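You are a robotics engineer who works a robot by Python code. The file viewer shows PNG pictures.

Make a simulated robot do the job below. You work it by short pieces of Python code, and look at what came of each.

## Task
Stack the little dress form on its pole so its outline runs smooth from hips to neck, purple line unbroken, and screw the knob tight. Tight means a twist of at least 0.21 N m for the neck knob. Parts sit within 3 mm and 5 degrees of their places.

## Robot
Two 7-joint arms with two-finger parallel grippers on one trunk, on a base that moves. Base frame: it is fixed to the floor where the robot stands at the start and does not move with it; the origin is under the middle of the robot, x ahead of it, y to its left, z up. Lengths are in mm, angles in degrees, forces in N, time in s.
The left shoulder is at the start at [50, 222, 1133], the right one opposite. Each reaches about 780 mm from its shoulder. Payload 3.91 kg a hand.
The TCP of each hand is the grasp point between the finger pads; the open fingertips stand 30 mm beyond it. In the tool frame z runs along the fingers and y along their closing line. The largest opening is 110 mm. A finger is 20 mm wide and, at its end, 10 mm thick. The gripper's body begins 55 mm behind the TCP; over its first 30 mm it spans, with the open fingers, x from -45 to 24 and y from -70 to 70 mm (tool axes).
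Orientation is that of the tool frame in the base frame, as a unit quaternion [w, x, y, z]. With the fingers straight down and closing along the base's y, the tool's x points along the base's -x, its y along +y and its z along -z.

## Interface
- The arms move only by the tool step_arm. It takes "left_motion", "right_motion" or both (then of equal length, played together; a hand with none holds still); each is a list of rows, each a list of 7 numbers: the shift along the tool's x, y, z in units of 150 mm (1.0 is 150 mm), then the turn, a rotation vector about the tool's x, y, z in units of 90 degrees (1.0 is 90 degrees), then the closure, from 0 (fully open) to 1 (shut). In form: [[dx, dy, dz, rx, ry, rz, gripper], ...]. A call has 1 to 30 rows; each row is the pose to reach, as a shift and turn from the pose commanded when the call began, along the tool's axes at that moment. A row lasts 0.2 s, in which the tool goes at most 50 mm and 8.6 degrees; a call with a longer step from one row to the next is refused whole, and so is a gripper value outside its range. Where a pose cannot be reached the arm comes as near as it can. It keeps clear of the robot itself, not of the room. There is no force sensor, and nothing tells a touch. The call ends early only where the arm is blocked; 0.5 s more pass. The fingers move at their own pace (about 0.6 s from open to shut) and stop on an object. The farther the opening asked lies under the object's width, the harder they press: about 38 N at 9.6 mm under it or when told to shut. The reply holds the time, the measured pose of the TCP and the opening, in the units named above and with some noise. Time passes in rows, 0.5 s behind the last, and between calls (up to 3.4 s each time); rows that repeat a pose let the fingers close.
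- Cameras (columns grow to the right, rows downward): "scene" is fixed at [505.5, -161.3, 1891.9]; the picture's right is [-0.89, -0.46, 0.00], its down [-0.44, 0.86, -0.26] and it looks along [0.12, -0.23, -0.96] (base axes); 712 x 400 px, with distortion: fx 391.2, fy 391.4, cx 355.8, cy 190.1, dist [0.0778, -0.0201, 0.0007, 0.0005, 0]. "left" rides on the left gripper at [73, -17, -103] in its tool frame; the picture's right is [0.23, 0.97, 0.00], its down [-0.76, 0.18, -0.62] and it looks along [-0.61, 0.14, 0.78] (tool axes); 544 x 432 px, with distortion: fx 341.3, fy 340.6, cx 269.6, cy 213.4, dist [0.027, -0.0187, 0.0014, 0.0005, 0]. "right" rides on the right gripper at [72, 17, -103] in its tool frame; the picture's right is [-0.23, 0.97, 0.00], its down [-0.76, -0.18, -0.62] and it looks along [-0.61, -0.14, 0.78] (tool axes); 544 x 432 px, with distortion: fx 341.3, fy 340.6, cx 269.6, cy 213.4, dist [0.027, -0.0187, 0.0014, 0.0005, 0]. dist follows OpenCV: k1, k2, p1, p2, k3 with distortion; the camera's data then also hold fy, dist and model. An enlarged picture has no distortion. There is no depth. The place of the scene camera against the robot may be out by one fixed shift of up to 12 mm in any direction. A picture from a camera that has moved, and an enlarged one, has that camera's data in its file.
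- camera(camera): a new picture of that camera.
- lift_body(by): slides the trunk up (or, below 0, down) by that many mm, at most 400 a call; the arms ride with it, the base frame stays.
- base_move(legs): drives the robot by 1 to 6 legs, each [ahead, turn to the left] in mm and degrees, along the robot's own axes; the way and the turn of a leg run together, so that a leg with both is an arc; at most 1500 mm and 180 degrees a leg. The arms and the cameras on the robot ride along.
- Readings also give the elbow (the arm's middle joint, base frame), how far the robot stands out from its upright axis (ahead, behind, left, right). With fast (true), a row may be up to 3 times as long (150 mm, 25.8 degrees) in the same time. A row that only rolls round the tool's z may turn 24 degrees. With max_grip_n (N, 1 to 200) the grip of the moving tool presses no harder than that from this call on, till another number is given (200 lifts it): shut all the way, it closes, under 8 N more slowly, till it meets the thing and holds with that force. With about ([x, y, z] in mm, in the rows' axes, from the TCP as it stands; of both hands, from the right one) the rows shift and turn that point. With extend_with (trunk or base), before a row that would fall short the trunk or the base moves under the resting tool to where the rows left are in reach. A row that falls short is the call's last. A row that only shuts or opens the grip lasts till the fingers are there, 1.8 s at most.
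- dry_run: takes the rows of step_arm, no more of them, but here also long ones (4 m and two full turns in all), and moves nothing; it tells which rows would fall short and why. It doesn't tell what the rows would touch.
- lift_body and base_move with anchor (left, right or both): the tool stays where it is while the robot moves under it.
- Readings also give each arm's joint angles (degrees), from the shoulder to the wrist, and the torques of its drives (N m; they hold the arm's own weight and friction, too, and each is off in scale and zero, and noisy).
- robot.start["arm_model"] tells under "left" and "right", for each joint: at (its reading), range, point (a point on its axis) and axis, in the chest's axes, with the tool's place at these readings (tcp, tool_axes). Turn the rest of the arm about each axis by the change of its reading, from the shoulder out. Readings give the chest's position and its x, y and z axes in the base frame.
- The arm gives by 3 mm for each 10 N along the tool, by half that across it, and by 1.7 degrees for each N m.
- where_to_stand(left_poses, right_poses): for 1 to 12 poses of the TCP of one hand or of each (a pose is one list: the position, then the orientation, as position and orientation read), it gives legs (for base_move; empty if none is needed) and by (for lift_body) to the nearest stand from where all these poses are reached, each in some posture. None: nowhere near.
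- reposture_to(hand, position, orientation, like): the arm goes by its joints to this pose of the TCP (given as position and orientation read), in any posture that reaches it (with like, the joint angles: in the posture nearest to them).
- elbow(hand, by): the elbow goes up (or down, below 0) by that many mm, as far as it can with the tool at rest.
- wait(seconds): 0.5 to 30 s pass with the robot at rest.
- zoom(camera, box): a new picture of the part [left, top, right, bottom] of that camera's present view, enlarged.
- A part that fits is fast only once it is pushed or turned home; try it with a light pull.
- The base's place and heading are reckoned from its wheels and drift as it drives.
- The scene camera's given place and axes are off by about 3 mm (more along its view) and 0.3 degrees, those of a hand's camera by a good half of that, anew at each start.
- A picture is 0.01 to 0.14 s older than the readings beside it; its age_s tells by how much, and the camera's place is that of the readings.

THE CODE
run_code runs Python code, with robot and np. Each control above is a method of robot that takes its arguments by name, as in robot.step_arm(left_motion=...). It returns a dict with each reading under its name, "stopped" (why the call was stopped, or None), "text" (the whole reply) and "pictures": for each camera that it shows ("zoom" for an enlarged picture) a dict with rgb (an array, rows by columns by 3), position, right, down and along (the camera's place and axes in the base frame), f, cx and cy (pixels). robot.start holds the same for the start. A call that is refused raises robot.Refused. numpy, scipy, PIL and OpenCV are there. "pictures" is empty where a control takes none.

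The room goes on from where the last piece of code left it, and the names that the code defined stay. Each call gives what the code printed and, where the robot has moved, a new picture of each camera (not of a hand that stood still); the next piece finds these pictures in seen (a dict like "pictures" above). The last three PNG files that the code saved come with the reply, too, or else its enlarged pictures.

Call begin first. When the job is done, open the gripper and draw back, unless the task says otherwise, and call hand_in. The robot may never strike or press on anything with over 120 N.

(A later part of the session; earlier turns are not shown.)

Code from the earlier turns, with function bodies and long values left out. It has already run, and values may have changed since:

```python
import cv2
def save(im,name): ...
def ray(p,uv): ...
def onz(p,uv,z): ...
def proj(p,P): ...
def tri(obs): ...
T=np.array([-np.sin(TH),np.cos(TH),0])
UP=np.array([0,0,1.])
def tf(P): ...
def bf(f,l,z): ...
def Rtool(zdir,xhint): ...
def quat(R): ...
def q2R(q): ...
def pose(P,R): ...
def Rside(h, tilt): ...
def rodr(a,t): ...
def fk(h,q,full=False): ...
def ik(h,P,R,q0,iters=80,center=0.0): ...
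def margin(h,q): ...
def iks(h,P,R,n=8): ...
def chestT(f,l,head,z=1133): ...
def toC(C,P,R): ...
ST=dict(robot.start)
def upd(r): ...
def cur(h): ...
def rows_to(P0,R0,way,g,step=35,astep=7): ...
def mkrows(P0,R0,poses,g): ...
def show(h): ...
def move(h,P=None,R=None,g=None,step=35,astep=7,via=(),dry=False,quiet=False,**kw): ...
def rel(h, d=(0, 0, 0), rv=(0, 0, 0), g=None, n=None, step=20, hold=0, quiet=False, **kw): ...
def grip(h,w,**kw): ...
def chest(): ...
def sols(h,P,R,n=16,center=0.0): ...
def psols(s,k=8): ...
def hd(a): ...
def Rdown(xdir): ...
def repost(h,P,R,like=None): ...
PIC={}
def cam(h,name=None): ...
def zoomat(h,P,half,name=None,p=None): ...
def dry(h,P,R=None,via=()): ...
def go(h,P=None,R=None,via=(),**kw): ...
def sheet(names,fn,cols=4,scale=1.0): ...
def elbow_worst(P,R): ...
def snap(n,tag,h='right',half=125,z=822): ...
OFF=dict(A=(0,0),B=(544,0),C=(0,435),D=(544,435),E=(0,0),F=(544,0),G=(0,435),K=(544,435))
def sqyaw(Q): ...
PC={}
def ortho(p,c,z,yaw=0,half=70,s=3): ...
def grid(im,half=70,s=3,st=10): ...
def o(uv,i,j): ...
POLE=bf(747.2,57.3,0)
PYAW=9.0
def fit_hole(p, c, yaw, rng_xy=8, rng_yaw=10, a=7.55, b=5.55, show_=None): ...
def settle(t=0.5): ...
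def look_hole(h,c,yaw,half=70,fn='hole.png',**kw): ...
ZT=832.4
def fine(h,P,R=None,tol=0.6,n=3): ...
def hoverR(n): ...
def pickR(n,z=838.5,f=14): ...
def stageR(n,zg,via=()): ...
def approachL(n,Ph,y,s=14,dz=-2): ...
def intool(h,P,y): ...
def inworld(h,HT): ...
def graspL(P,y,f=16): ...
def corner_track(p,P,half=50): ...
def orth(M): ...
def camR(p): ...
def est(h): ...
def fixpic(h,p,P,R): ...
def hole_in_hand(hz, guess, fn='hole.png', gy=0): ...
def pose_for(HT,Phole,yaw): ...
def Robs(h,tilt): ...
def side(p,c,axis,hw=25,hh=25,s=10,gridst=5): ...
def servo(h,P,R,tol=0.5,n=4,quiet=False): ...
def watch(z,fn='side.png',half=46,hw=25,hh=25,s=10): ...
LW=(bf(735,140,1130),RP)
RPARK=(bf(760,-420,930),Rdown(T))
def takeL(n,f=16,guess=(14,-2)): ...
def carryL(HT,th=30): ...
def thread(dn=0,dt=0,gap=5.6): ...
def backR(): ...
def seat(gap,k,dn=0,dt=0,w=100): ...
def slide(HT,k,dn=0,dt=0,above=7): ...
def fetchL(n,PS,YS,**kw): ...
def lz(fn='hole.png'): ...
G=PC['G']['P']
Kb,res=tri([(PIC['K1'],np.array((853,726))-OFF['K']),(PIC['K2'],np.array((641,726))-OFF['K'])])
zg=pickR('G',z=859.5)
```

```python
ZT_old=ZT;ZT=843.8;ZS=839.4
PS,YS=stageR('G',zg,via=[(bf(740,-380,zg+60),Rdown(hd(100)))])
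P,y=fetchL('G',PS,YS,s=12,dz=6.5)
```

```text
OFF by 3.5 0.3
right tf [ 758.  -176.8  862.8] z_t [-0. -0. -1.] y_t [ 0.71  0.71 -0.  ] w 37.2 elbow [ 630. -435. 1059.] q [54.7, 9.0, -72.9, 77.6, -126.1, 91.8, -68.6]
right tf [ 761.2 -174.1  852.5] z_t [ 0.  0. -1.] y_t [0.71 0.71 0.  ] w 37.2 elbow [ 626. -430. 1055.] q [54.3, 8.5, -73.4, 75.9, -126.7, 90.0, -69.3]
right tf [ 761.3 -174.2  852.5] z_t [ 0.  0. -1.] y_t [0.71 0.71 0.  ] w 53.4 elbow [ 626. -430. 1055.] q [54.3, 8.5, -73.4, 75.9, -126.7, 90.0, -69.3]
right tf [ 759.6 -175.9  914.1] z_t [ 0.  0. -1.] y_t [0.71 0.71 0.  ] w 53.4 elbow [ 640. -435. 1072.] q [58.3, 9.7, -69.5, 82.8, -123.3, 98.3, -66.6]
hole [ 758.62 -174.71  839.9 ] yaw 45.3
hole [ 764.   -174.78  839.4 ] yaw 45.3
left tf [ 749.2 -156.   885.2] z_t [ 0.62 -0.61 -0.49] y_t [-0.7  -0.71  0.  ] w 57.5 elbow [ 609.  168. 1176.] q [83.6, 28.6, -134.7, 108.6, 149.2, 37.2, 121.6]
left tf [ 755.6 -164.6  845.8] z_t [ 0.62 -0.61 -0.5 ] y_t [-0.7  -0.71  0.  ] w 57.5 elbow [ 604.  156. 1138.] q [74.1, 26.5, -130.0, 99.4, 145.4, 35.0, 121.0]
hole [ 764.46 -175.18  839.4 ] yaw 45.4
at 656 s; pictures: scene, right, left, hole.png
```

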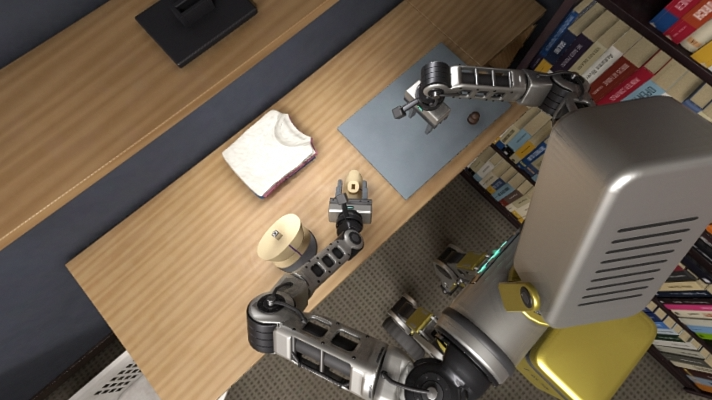

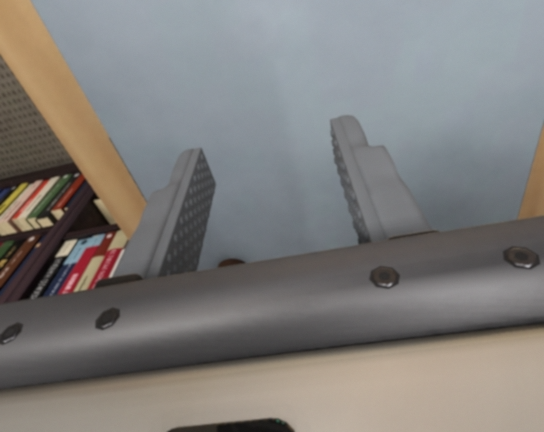

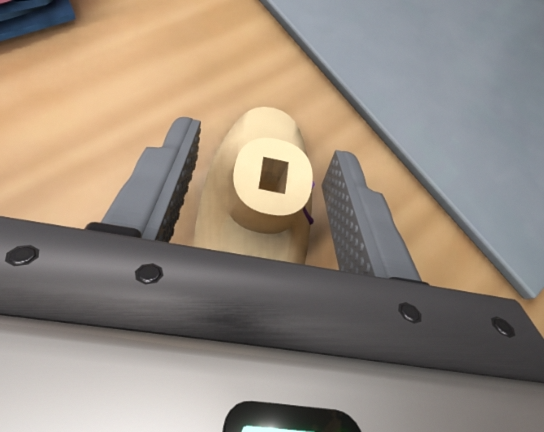

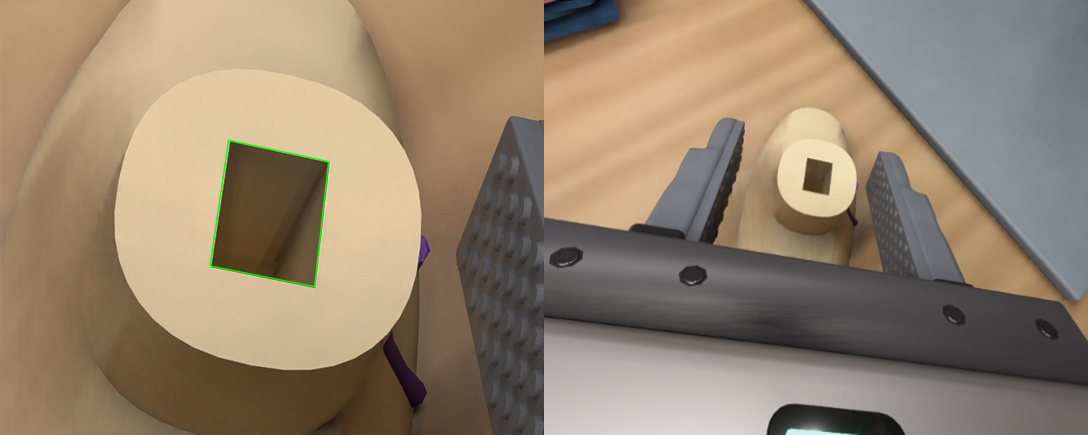

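```python
HT=takeL('G',guess=(12,1))
```

```text
left tf [ 755.4 -164.8  846. ] z_t [ 0.62 -0.61 -0.5 ] y_t [-0.7  -0.71  0.  ] w 33.2 elbow [ 604.  156. 1138.] q [74.1, 26.5, -130.0, 99.4, 145.5, 35.0, 121.0]
hole: ahead 13.30 left 1.32 up -6.64 yaw 1.00
hole: ahead 13.30 left 1.34 up -6.64 yaw 0.86
at 660 s; pictures: scene, left, h1.png, h2.png
```

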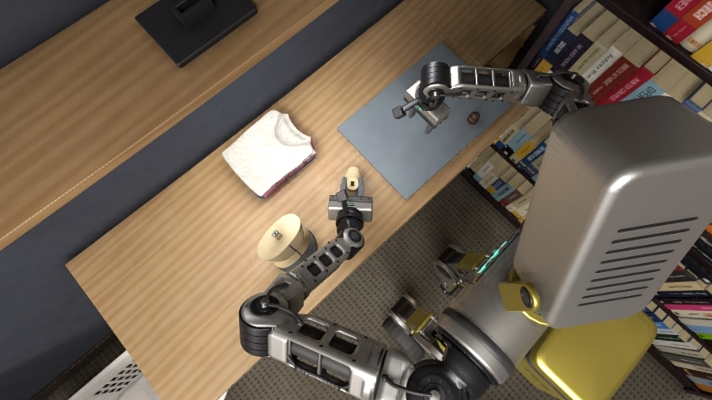

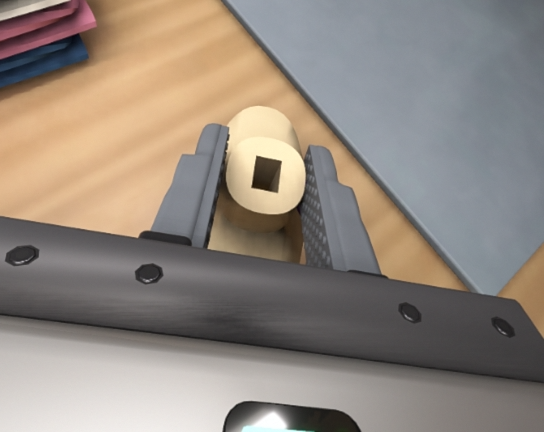

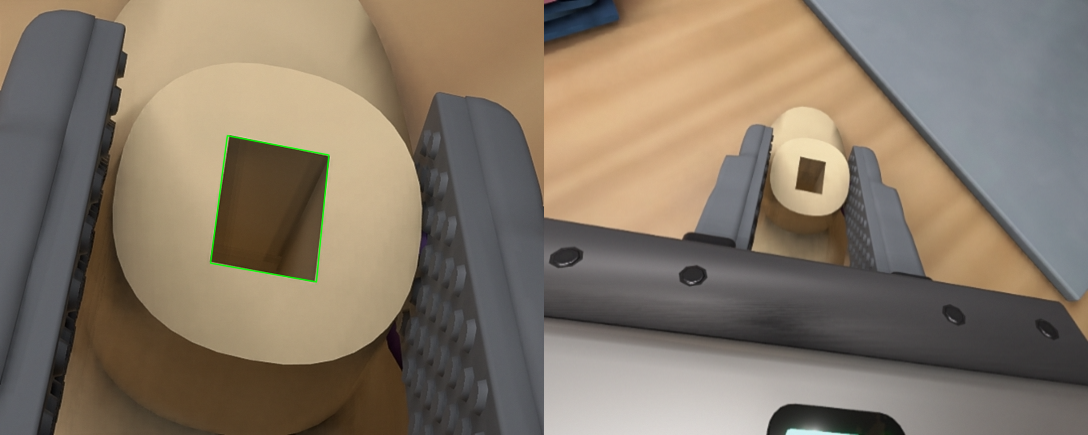

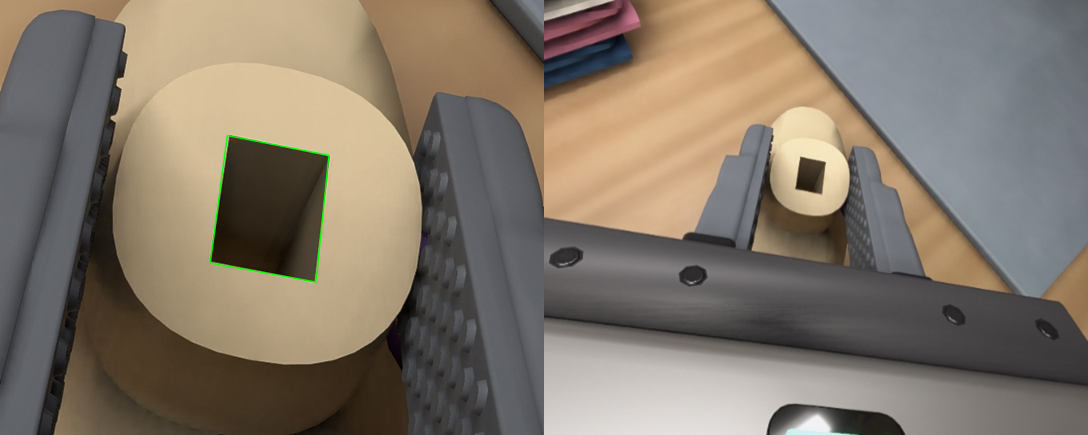

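```python
grip('right',100,quiet=True)
carryL(HT,th=41)
```

```text
OFF by 3.1 0.3
servo left-over [-0.77 -0.65  0.75] [-0.03  0.15 -0.16]
at 674 s; pictures: scene, right, left, side.png
```

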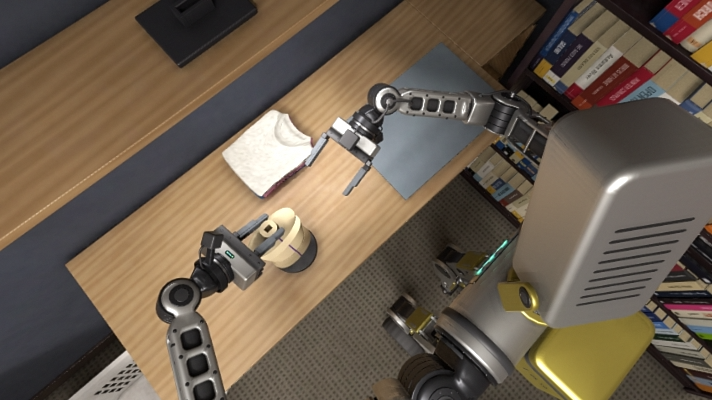

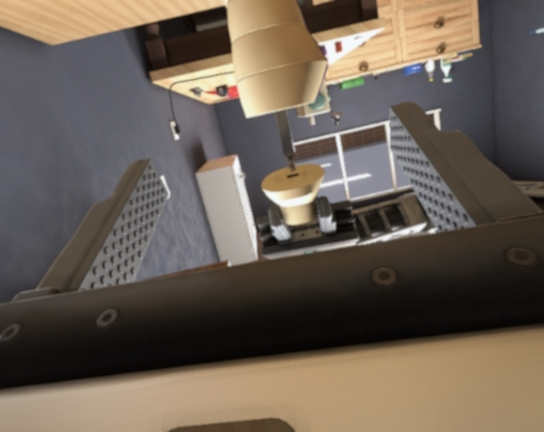

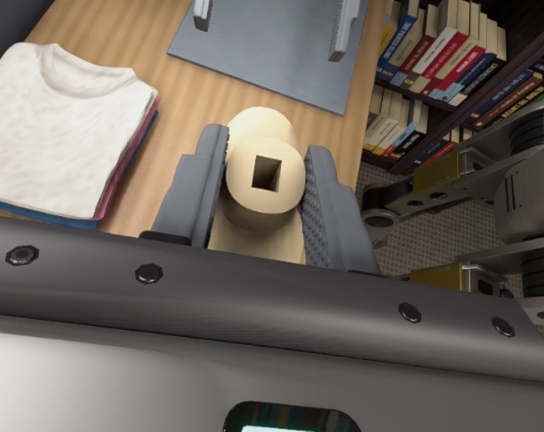

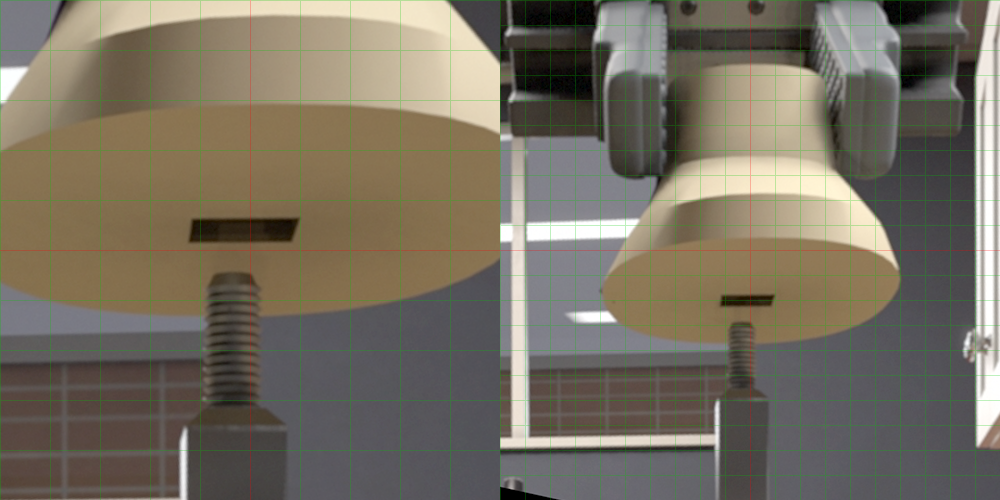

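```python
thread(dn=-1.0,dt=0.5,gap=4.3)
```

```text
left tf [ 742.7   69.9 1107.9] z_t [ 0.13 -0.86 -0.5 ] y_t [-0.99 -0.14 -0.  ] w 33.2 elbow [ 443.  309. 1238.] q [101.7, 72.4, -108.2, 95.4, 153.1, -63.1, 97.3]
at 678 s; pictures: scene, left, side.png, hole.png
```

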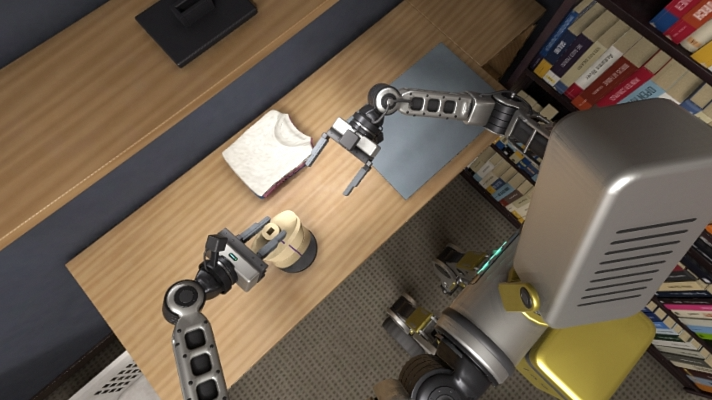

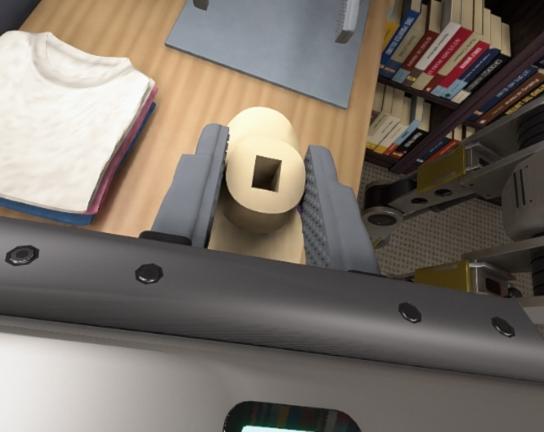

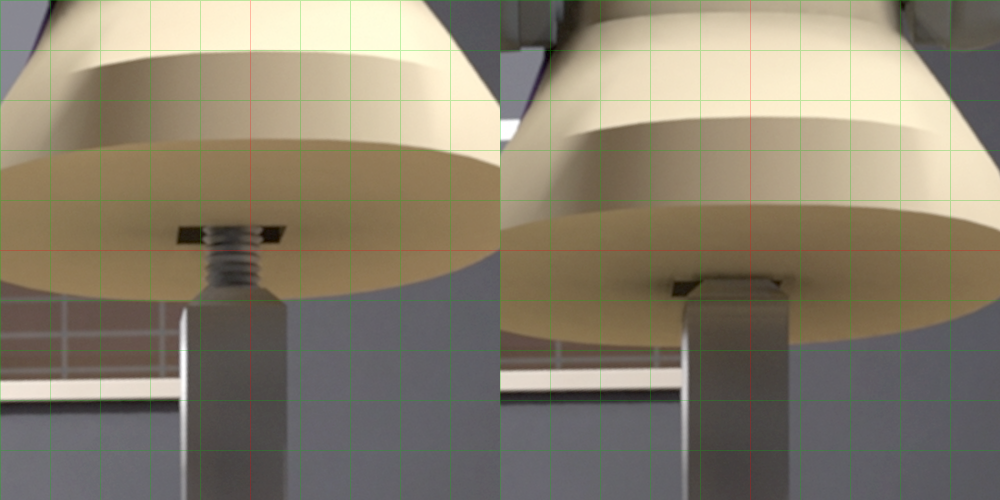

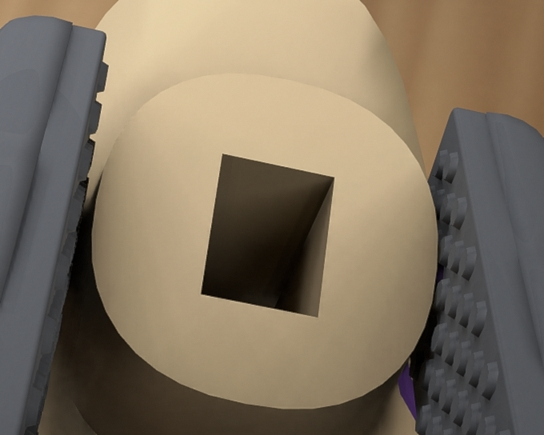

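```python
rel('left',UP*9,step=3);settle();a=watch(1066,None)
hz=(Rside(-T,60)@HT[0])[2];HT2=hole_in_hand(hz,(13,1))
P0,R0,_=est('left');print('hole top',tf(P0+R0@HT2[0]),'bottom',tf(P0+R0@(HT2[0]-HT2[1][:,2]*40)),'pole',tf(POLE))
save(a,'side.png')
```

```text
left tf [ 742.7   71.6 1111.8] z_t [ 0.12 -0.85 -0.51] y_t [-0.99 -0.14  0.  ] w 33.2 elbow [ 441.  306. 1238.] q [102.4, 72.5, -107.8, 95.6, 152.2, -63.6, 98.7]
hole: ahead 13.64 left 1.48 up -6.64 yaw 0.15
hole top [ 746.5    58.35 1105.64] bottom [ 746.33   58.55 1065.65] pole [747.2  57.3   0. ]
at 679 s; pictures: scene, left, hole.png, side.png
```

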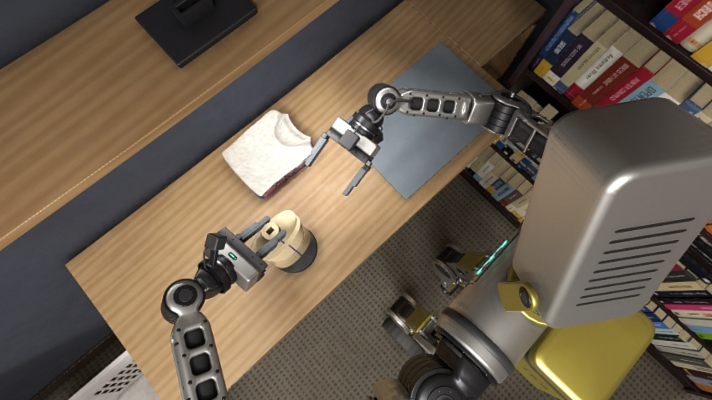

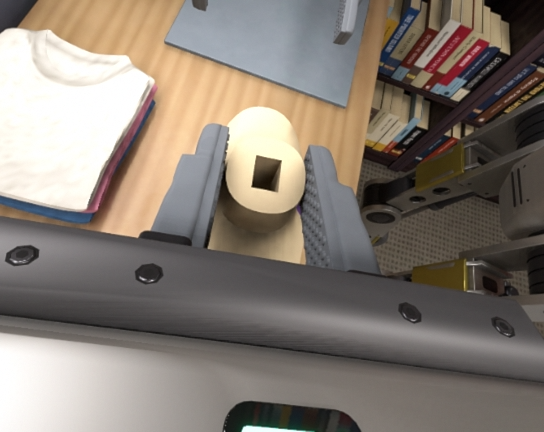

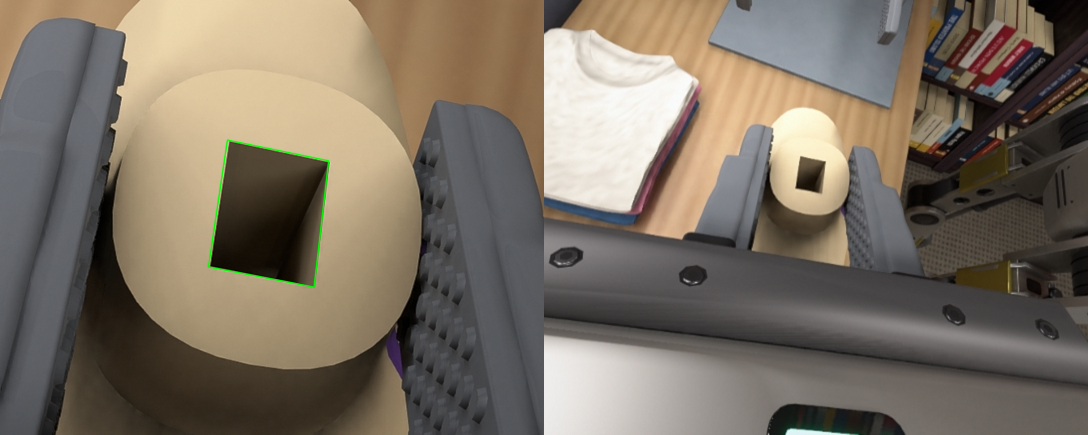

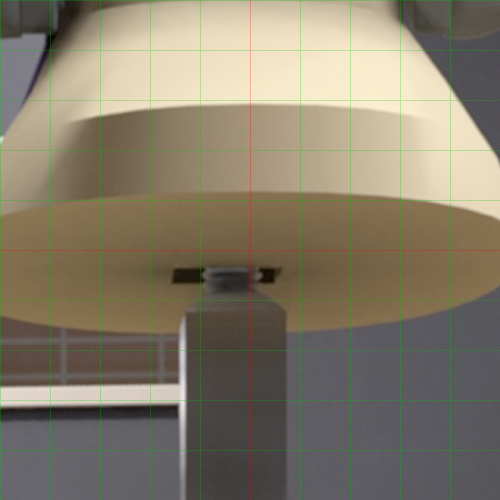

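```python
rel('left',hd(PYAW)*0.8,quiet=True);settle();a=watch(1062,None,hw=15,hh=15,s=12)
rel('left',-UP*3,step=1.5,quiet=True);settle();b=watch(1062,None,hw=15,hh=15,s=12)
rel('left',-UP*3,step=1.5,quiet=True);settle();c=watch(1062,None,hw=15,hh=15,s=12)
save(np.hstack([a,b,c]),'side.png');show('left')
```

```text
left tf [ 744.2   69.3 1107.3] z_t [ 0.12 -0.86 -0.5 ] y_t [-0.99 -0.15  0.  ] w 33.2 elbow [ 443.  307. 1238.] q [101.5, 72.3, -107.8, 95.5, 152.6, -62.9, 97.8]
at 682 s; pictures: scene, left, side.png
```

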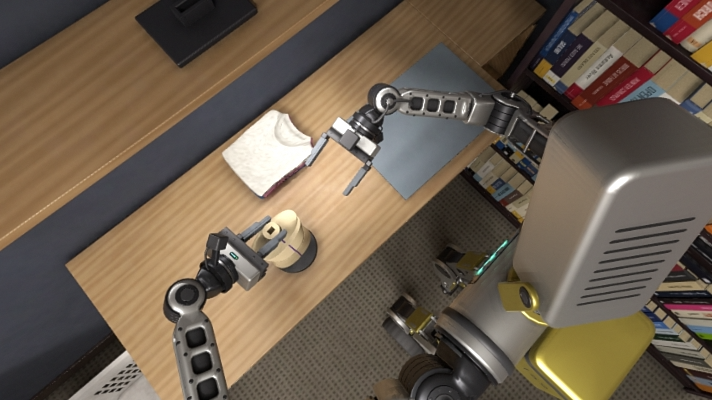

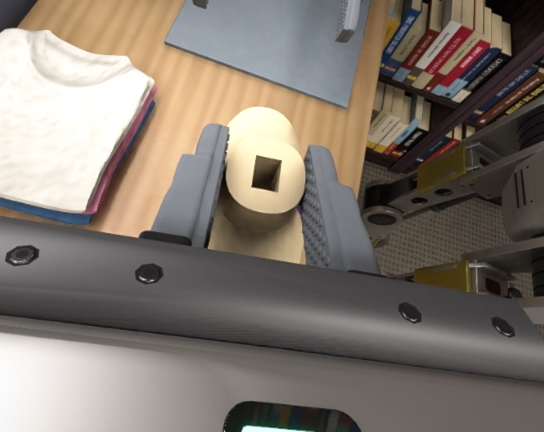

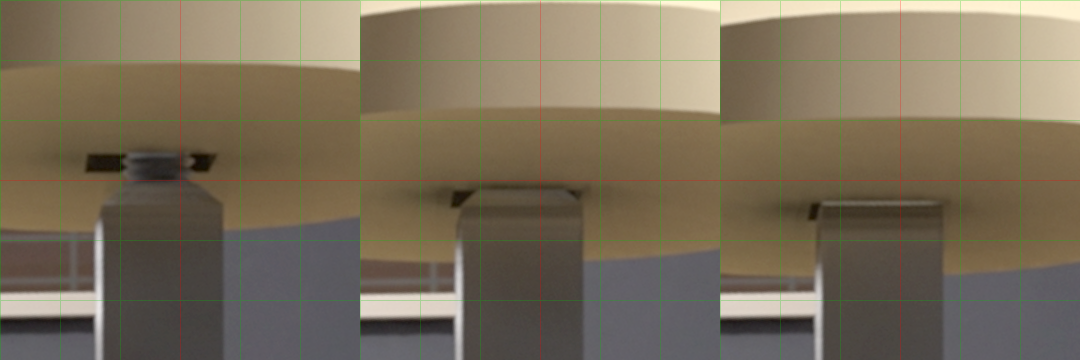

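```python
rel('left',hd(PYAW)*0.5,quiet=True);settle();a=watch(1060,None,hw=15,hh=15,s=12);show('left');print(ST['left_joint torques'])
rel('left',-UP*2,step=1,quiet=True);settle();b=watch(1060,None,hw=15,hh=15,s=12);show('left');print(ST['left_joint torques'])
save(np.hstack([a,b]),'side.png')
```

```text
left tf [ 744.2   69.2 1107.1] z_t [ 0.12 -0.86 -0.5 ] y_t [-0.99 -0.14  0.  ] w 33.4 elbow [ 441.  306. 1236.] q [101.4, 72.2, -107.7, 95.4, 152.8, -63.0, 97.7]
[7.07, -0.57, 5.64, -1.03, -0.15, -0.03, 0.13]
left tf [ 743.3   69.9 1103.8] z_t [ 0.12 -0.85 -0.5 ] y_t [-0.99 -0.14  0.  ] w 33.4 elbow [ 443.  308. 1239.] q [101.0, 72.0, -107.9, 95.3, 152.6, -62.7, 97.5]
[8.71, 0.0, 7.15, -0.52, 0.6, 0.16, 0.1]
at 684 s; pictures: scene, left, side.png
```

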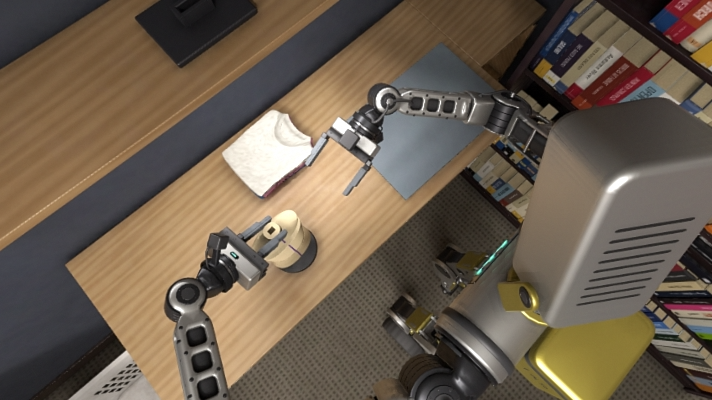

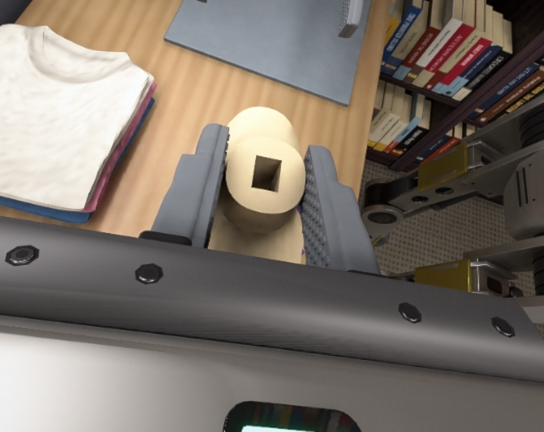

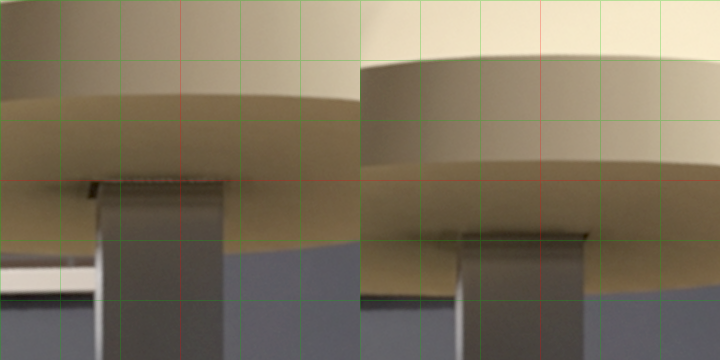

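```python
for i in range(3):
    rel('left',-UP*9,step=3,quiet=True);settle();print(tf(est('left')[0]),ST['left_joint torques'])
go('right',bf(775,-130,1052),Robs(hd(99),62),quiet=True)
settle();watch(1035,'side.png',half=80,hw=55,hh=45,s=7);lz();
```

```text
[ 743.82   69.9  1095.05] [8.21, -0.29, 6.96, -1.12, 0.18, 0.17, 0.09]
[ 743.79   69.47 1087.65] [8.52, -0.1, 6.39, -0.92, 0.28, 0.08, 0.09]
[ 743.82   69.33 1076.47] [8.2, 0.88, 6.06, -1.93, -0.06, 0.09, 0.08]
at 690 s; pictures: scene, right, left, side.png, hole.png
```

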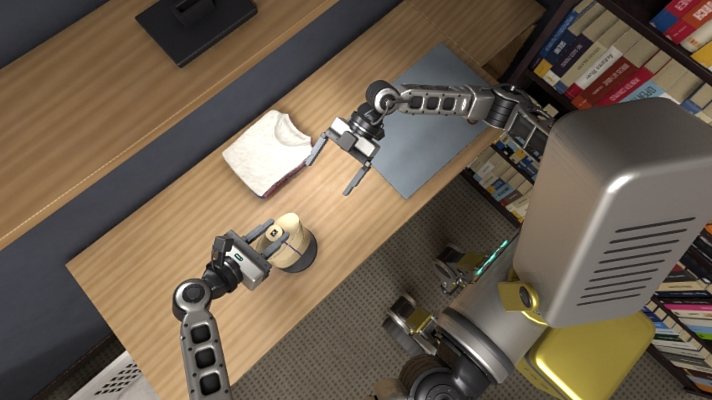

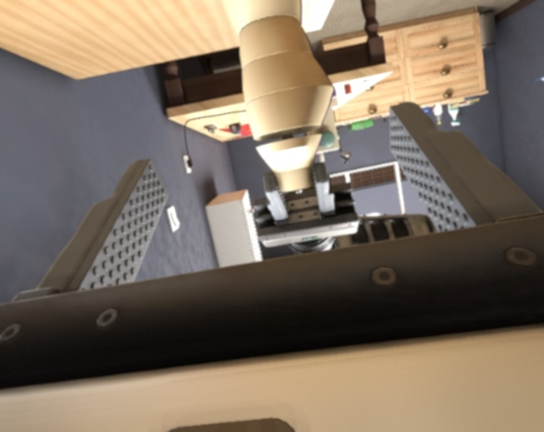

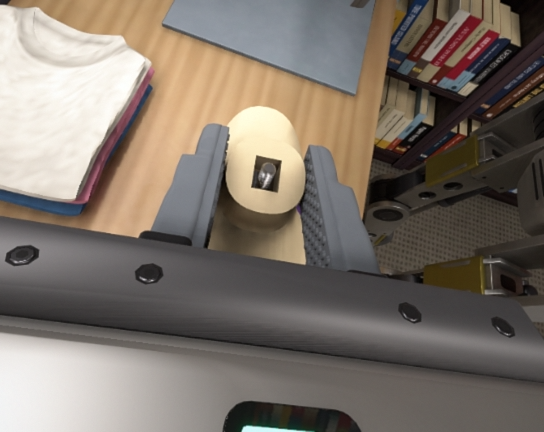

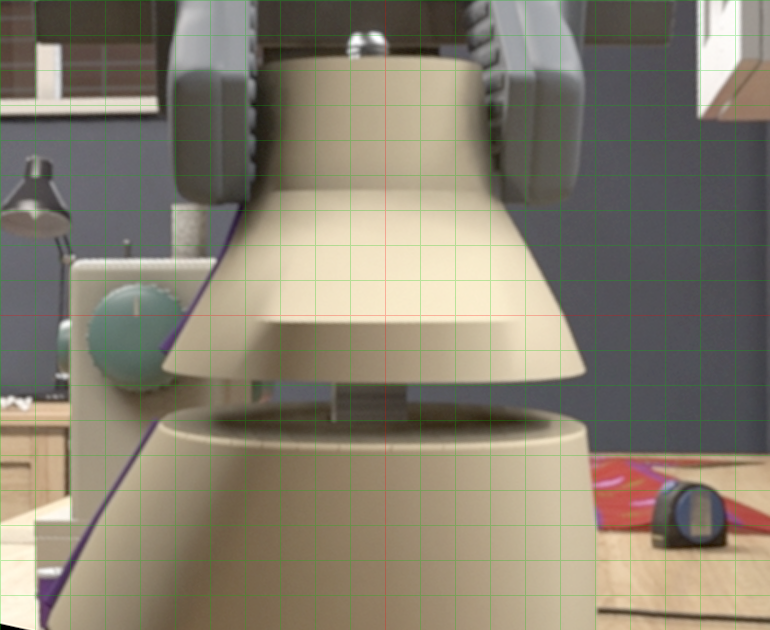

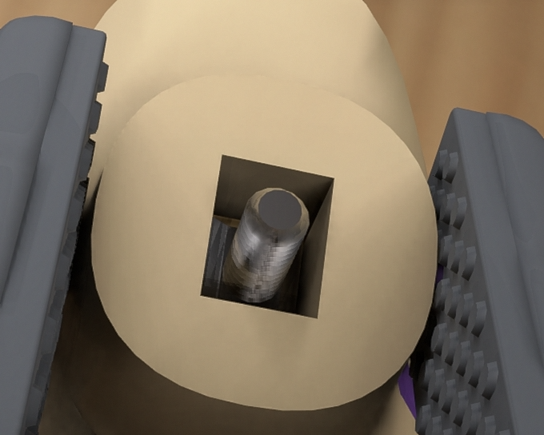

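```python
rel('left',-hd(PYAW)*0.3-UP*8,step=2,quiet=True);settle();a=watch(1040,None,half=80,hw=45,hh=45,s=6);print(tf(est('left')[0]),ST['left_joint torques'])
grip('left',70,hold=3,quiet=True);settle();b=watch(1040,None,half=80,hw=45,hh=45,s=6)
save(np.hstack([a,b]),'side.png')
rel('left',hd(PYAW+90)*20+UP*45,step=15,quiet=True);settle()
p=cam('left');zoomat('left',POLE+UP*1068,60,'nk',p);save(PIC['nk']['rgb'],'hole.png')
```

```text
[ 743.68   69.47 1069.04] [8.1, 0.44, 6.72, -1.05, 0.28, 0.15, 0.08]
at 695 s; pictures: scene, left, side.png, hole.png
```

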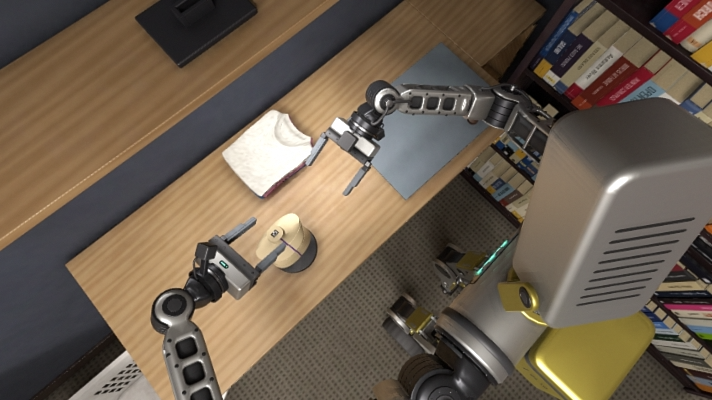

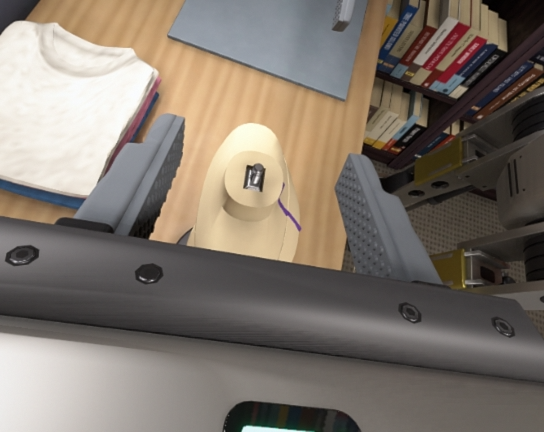

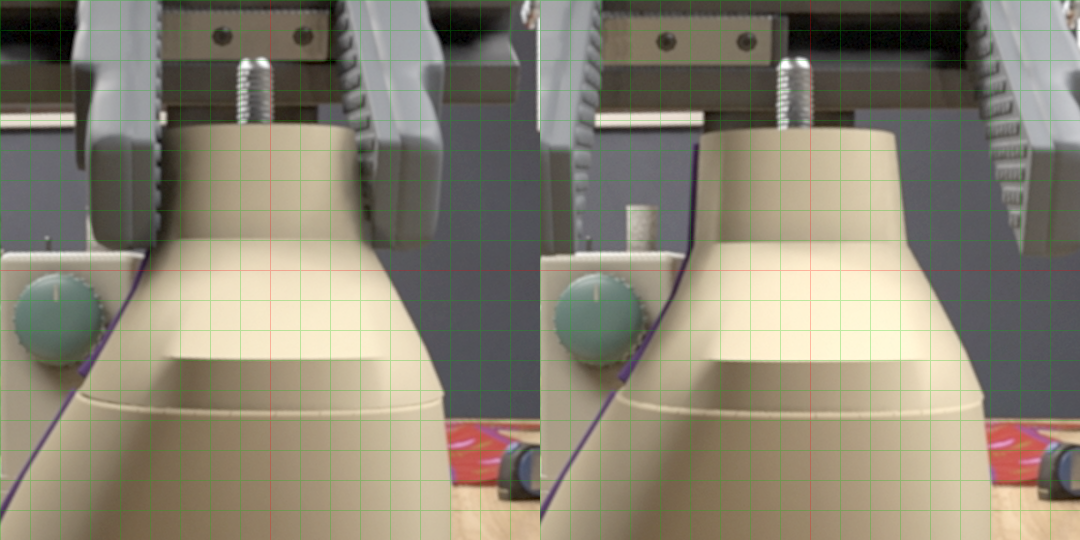

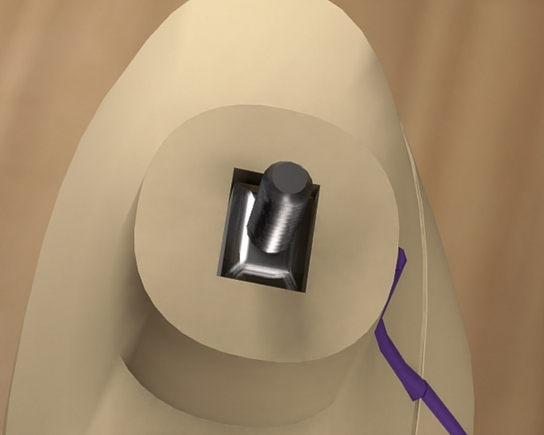

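```python
go('left',*LW,quiet=True)
backR()
K=bf(684.5,-586,804.4)
go('right',bf(700,-500,880),Robs(-T,20),via=[(bf(720,-420,920),Rdown(T))])
print(ST['stands out']);settle();p=cam('right');zoomat('right',K+UP*20,60,'K3',p)
v=K-PIC['K3']['position'];v[2]=0;v/=np.linalg.norm(v);ax=np.cross(v,UP)
save(np.hstack([side(PIC['K3'],K+UP*20,ax,27,27,8),cv2.resize(PIC['K3']['rgb'],(544,432))]),'side.png');print(tf(PIC['K3']['position']))
```

```text
right tf [ 700.4 -501.5  880.8] z_t [-0.   -0.34 -0.94] y_t [ 1.    0.   -0.01] w 100.2 elbow [ 545. -660. 1157.] q [66.0, 60.4, -94.3, 112.2, -121.1, 89.2, -29.3]
[492.0, 293.0, 562.0, 535.0]
[ 716.66 -397.79  953.8 ]
at 705 s; pictures: scene, right, left, side.png
```

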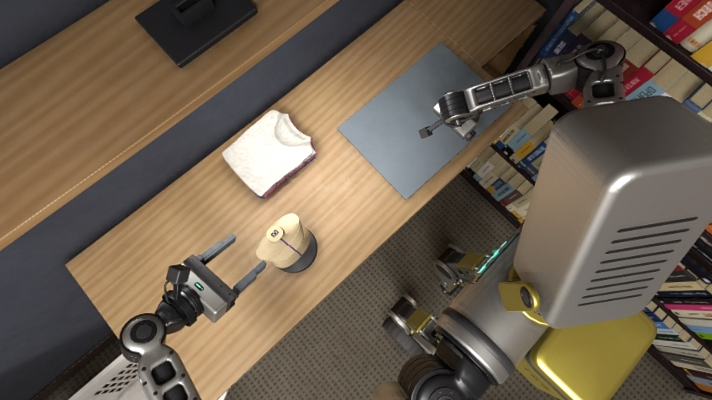

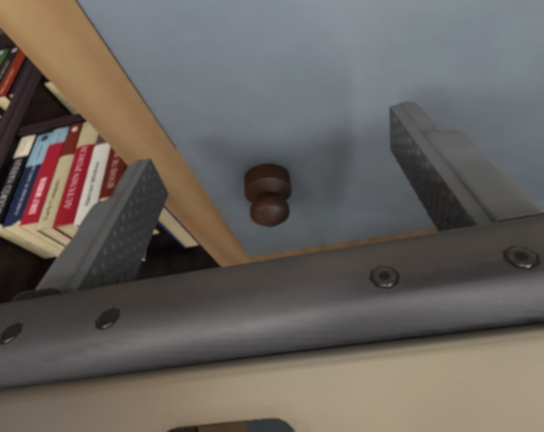

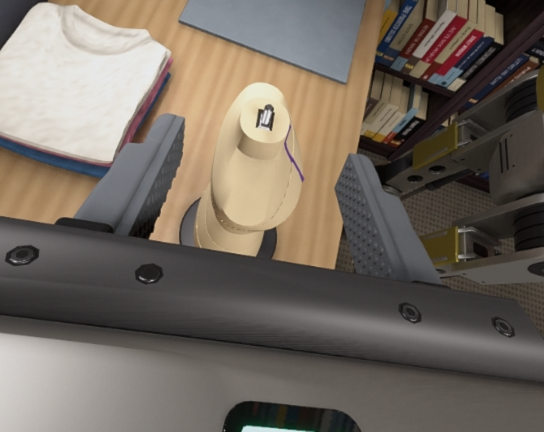

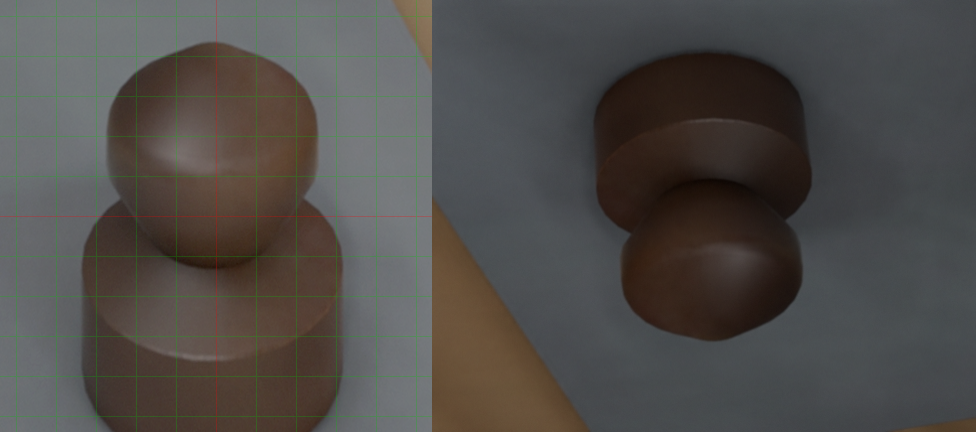

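```python
go('right',bf(700,-470,895),Rdown(T),g=1-56/110)
r=upd(robot.elbow(hand='right',by=-130));show('right');print(ST['stands out'])
go('right',K*[1,1,0]+UP*885,Rdown(T));print(ST['stands out'])
# silhouette model of the knob
KP=np.array([(16.2,0),(16.2,13.5),(13,29),(12.5,26),(12.3,32)])
def knob_overlay(p,c,fn=None):
    im=(255*(p['rgb']/255.)**0.6).astype(np.uint8).copy();a=np.linspace(0,2*np.pi,60)
    for r_,z in [(16.2,0),(16.2,13.5),(13,29.5)]:
        Q=c+r_*np.c_[np.cos(a),np.sin(a),0*a]+UP*z
        cv2.polylines(im,[(proj(p,Q)*16).astype(np.int32)],True,(0,255,0),1,cv2.LINE_AA,4)
    cv2.circle(im,tuple((proj(p,c+UP*41)[0]*16).astype(int)),32,(255,0,0),1,cv2.LINE_AA,4)
    if fn:save(im,fn)
    return im
settle();p=cam('right');z=zoomat('right',K+UP*20,70,'K4',p)
save(np.hstack([knob_overlay(z,K),knob_overlay(PIC['K3'],K)]),'hole.png')
```

```text
right tf [ 700.8 -468.9  894.8] z_t [ 0.01  0.   -1.  ] y_t [1.   0.   0.01] w 85.1 elbow [ 520. -679. 1168.] q [64.4, 67.3, -88.1, 114.5, -108.7, 74.2, -36.7]
right tf [ 700.4 -470.7  893.4] z_t [ 0.    0.01 -1.  ] y_t [ 1. -0.  0.] w 58.6 elbow [ 469. -638. 1038.] q [16.6, 50.1, -25.7, 114.3, -126.6, 101.2, -50.7]
[492.0, 293.0, 562.0, 520.0]
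right tf [ 683.9 -586.4  888. ] z_t [ 0.01 -0.01 -1.  ] y_t [1.   0.   0.01] w 58.0 elbow [ 415. -694. 1106.] q [-0.9, 67.2, -11.4, 108.7, -115.9, 86.3, -64.6]
  OFF by 3.1 0.5
[492.0, 293.0, 562.0, 565.0]
at 710 s; pictures: scene, right, hole.png
```

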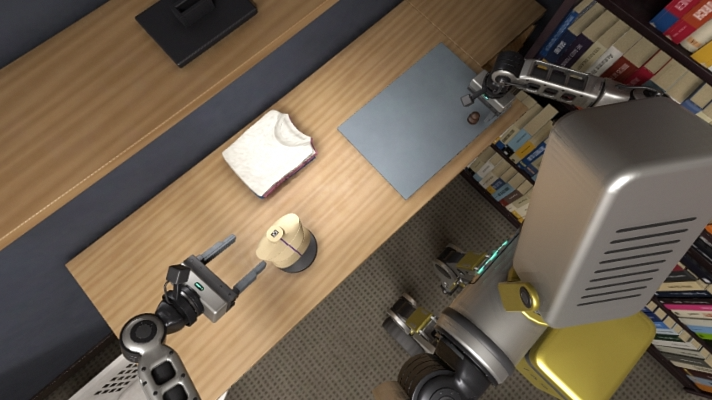

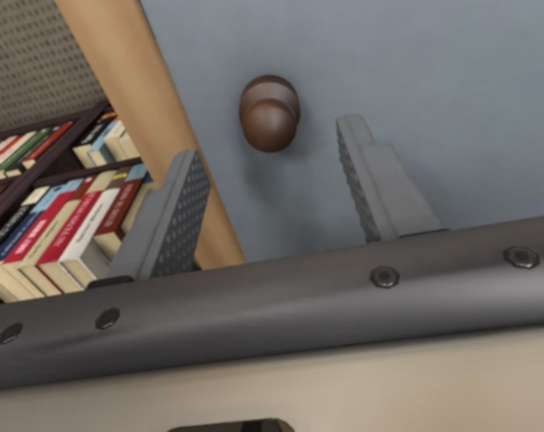

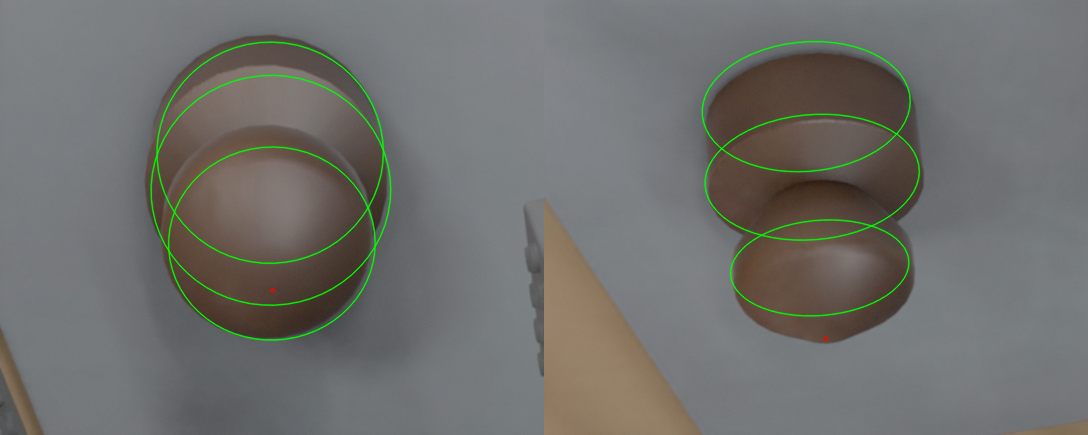

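```python
c=bf(684.2,-584.8,0)
go('right',c+UP*858,Rdown(T),step=15,quiet=True);go('right',c+UP*840,step=8,quiet=True);fine('right',c+UP*839,Rdown(T),1.2,2)
grip('right',0,max_grip_n=12,hold=3);settle();zg=est('right')[0][2];cam('right','t1')
rel('right',UP*25,step=12,quiet=True);cam('right','t2');sheet(['t1','t2'],'s1.png',2)
go('right',bf(720,-450,zg+40),Rdown(T));print(ST['stands out'],zg)
```

```text
right tf [ 684.5 -584.1  838.7] z_t [-0.  0. -1.] y_t [ 1.  0. -0.] w 55.4 elbow [ 418. -679. 1079.] q [0.1, 62.2, -16.7, 102.9, -120.9, 82.0, -67.0]
right tf [ 684.5 -584.1  838.7] z_t [-0.  0. -1.] y_t [ 1.  0. -0.] w 31.1 elbow [ 418. -679. 1079.] q [0.1, 62.2, -16.7, 102.9, -120.9, 82.0, -67.0]
right tf [ 723.7 -452.5  880.2] z_t [-0.  0. -1.] y_t [ 1. -0. -0.] w 31.1 elbow [ 491. -615. 1027.] q [21.4, 44.6, -30.0, 108.2, -130.2, 101.6, -51.6]
  OFF by 4.7 0.3
[492.0, 293.0, 562.0, 499.0] 838.7
at 719 s; pictures: scene, right, s1.png
```

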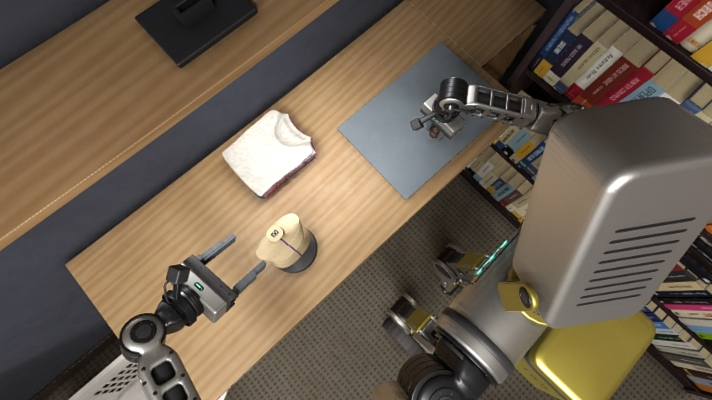

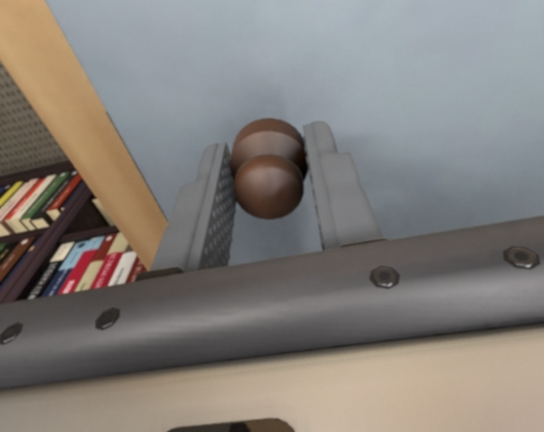

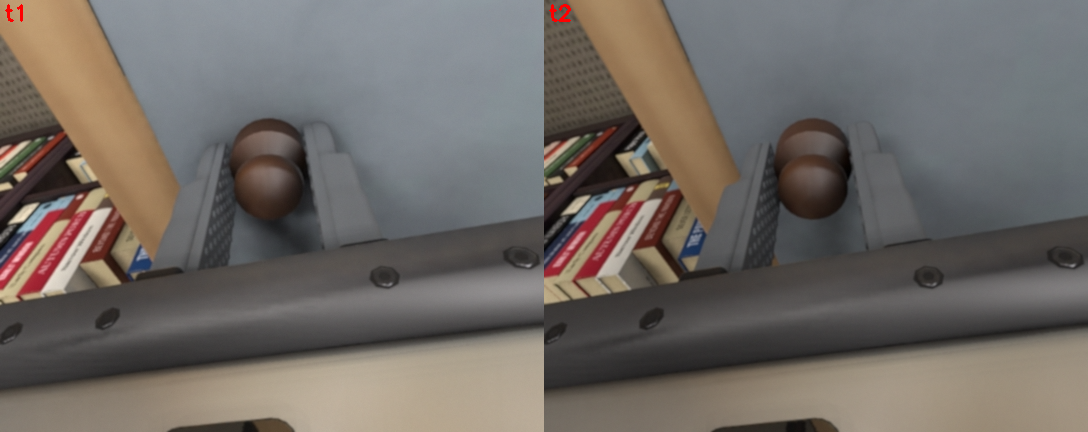

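```python
KS=bf(740,-180,0);R=Rdown(hd(110));zp=zg-4.4
go('right',KS+UP*(zg+40),R,quiet=True);go('right',KS+UP*(zp+8),R,step=15,quiet=True);fine('right',KS+UP*(zp+8),R,1.2,2)
go('right',KS+UP*(zp-0.5),R,step=3,quiet=True);settle();show('right')
grip('right',56,hold=2,quiet=True);rel('right',UP*70,step=20,quiet=True);cam('right','t1');save(PIC['t1']['rgb'],'s1.png')
go('right',*RPARK,quiet=True)
for xa in (-81,0,90,180):
    print(xa);psols(sols('left',POLE+UP*1110,Rdown(hd(xa)),8,0.3),3)
print('staging');psols(sols('left',KS+UP*834,Rdown(hd(-81)),8,0.3),4)
```

```text
OFF by 4.1 0.5
right tf [ 739.7 -179.6  841.4] z_t [ 0.  0. -1.] y_t [0.94 0.34 0.  ] w 31.1 elbow [ 608. -438. 1026.] q [48.0, 9.5, -69.0, 80.6, -132.6, 92.8, -44.3]
right tf [ 740.9 -181.9  834.5] z_t [ 0.01 -0.   -1.  ] y_t [0.94 0.35 0.  ] w 31.1 elbow [ 606. -439. 1027.] q [47.7, 9.5, -69.8, 79.8, -133.3, 91.8, -44.9]
  OFF by 4.4 0.6
-81
  m 23 [ 109.   50. -101.  101.  -77.   92.  -35.] elbow tf [ 534.  251. 1287.]
  m 23 [ 109.   50. -101.  101.  -77.   92.  -35.] elbow tf [ 534.  251. 1287.]
  m 8 [-46. 139.  45. 101. 120. -73. 138.] elbow tf [ 520.  219. 1374.]
0
  m 23 [ 109.   50. -100.  101.  -77.   92.   46.] elbow tf [ 534.  252. 1286.]
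  m 20 [ 105.   51.  -95.  101.  100.  -95. -133.] elbow tf [ 536.  253. 1274.]
  m 11 [ -50.  136.   51.  101.  116.  -77. -139.] elbow tf [ 522.  229. 1358.]
90
  m 21 [106.  51. -97. 101. 101. -94. -43.] elbow tf [ 535.  252. 1278.]
  m 21 [106.  51. -97. 101. 101. -94. -43.] elbow tf [ 535.  252. 1278.]
  m 10 [-48. 137.  48. 101. 118. -75. -50.] elbow tf [ 521.  224. 1366.]
180
  m 22 [ 107.   51.  -98.  101.  -78.   93. -134.] elbow tf [ 535.  252. 1282.]
  m 21 [106.  51. -97. 101. 101. -94.  47.] elbow tf [ 535.  252. 1279.]
  m 21 [106.  51. -97. 101. 101. -94.  47.] elbow tf [ 535.  252. 1278.]
staging
  m 32 [  69.    9. -101.   78. -108.   73.  -11.] elbow tf [ 628.   70. 1116.]
  m 14 [  34.   -0.  -49.   78.   25. -101.  144.] elbow tf [532.  17. 985.]
  m 12 [  31.   -3.  -44.   78.   19. -103.  140.] elbow tf [521.   3. 978.]
at 729 s; pictures: scene, right, s1.png
```

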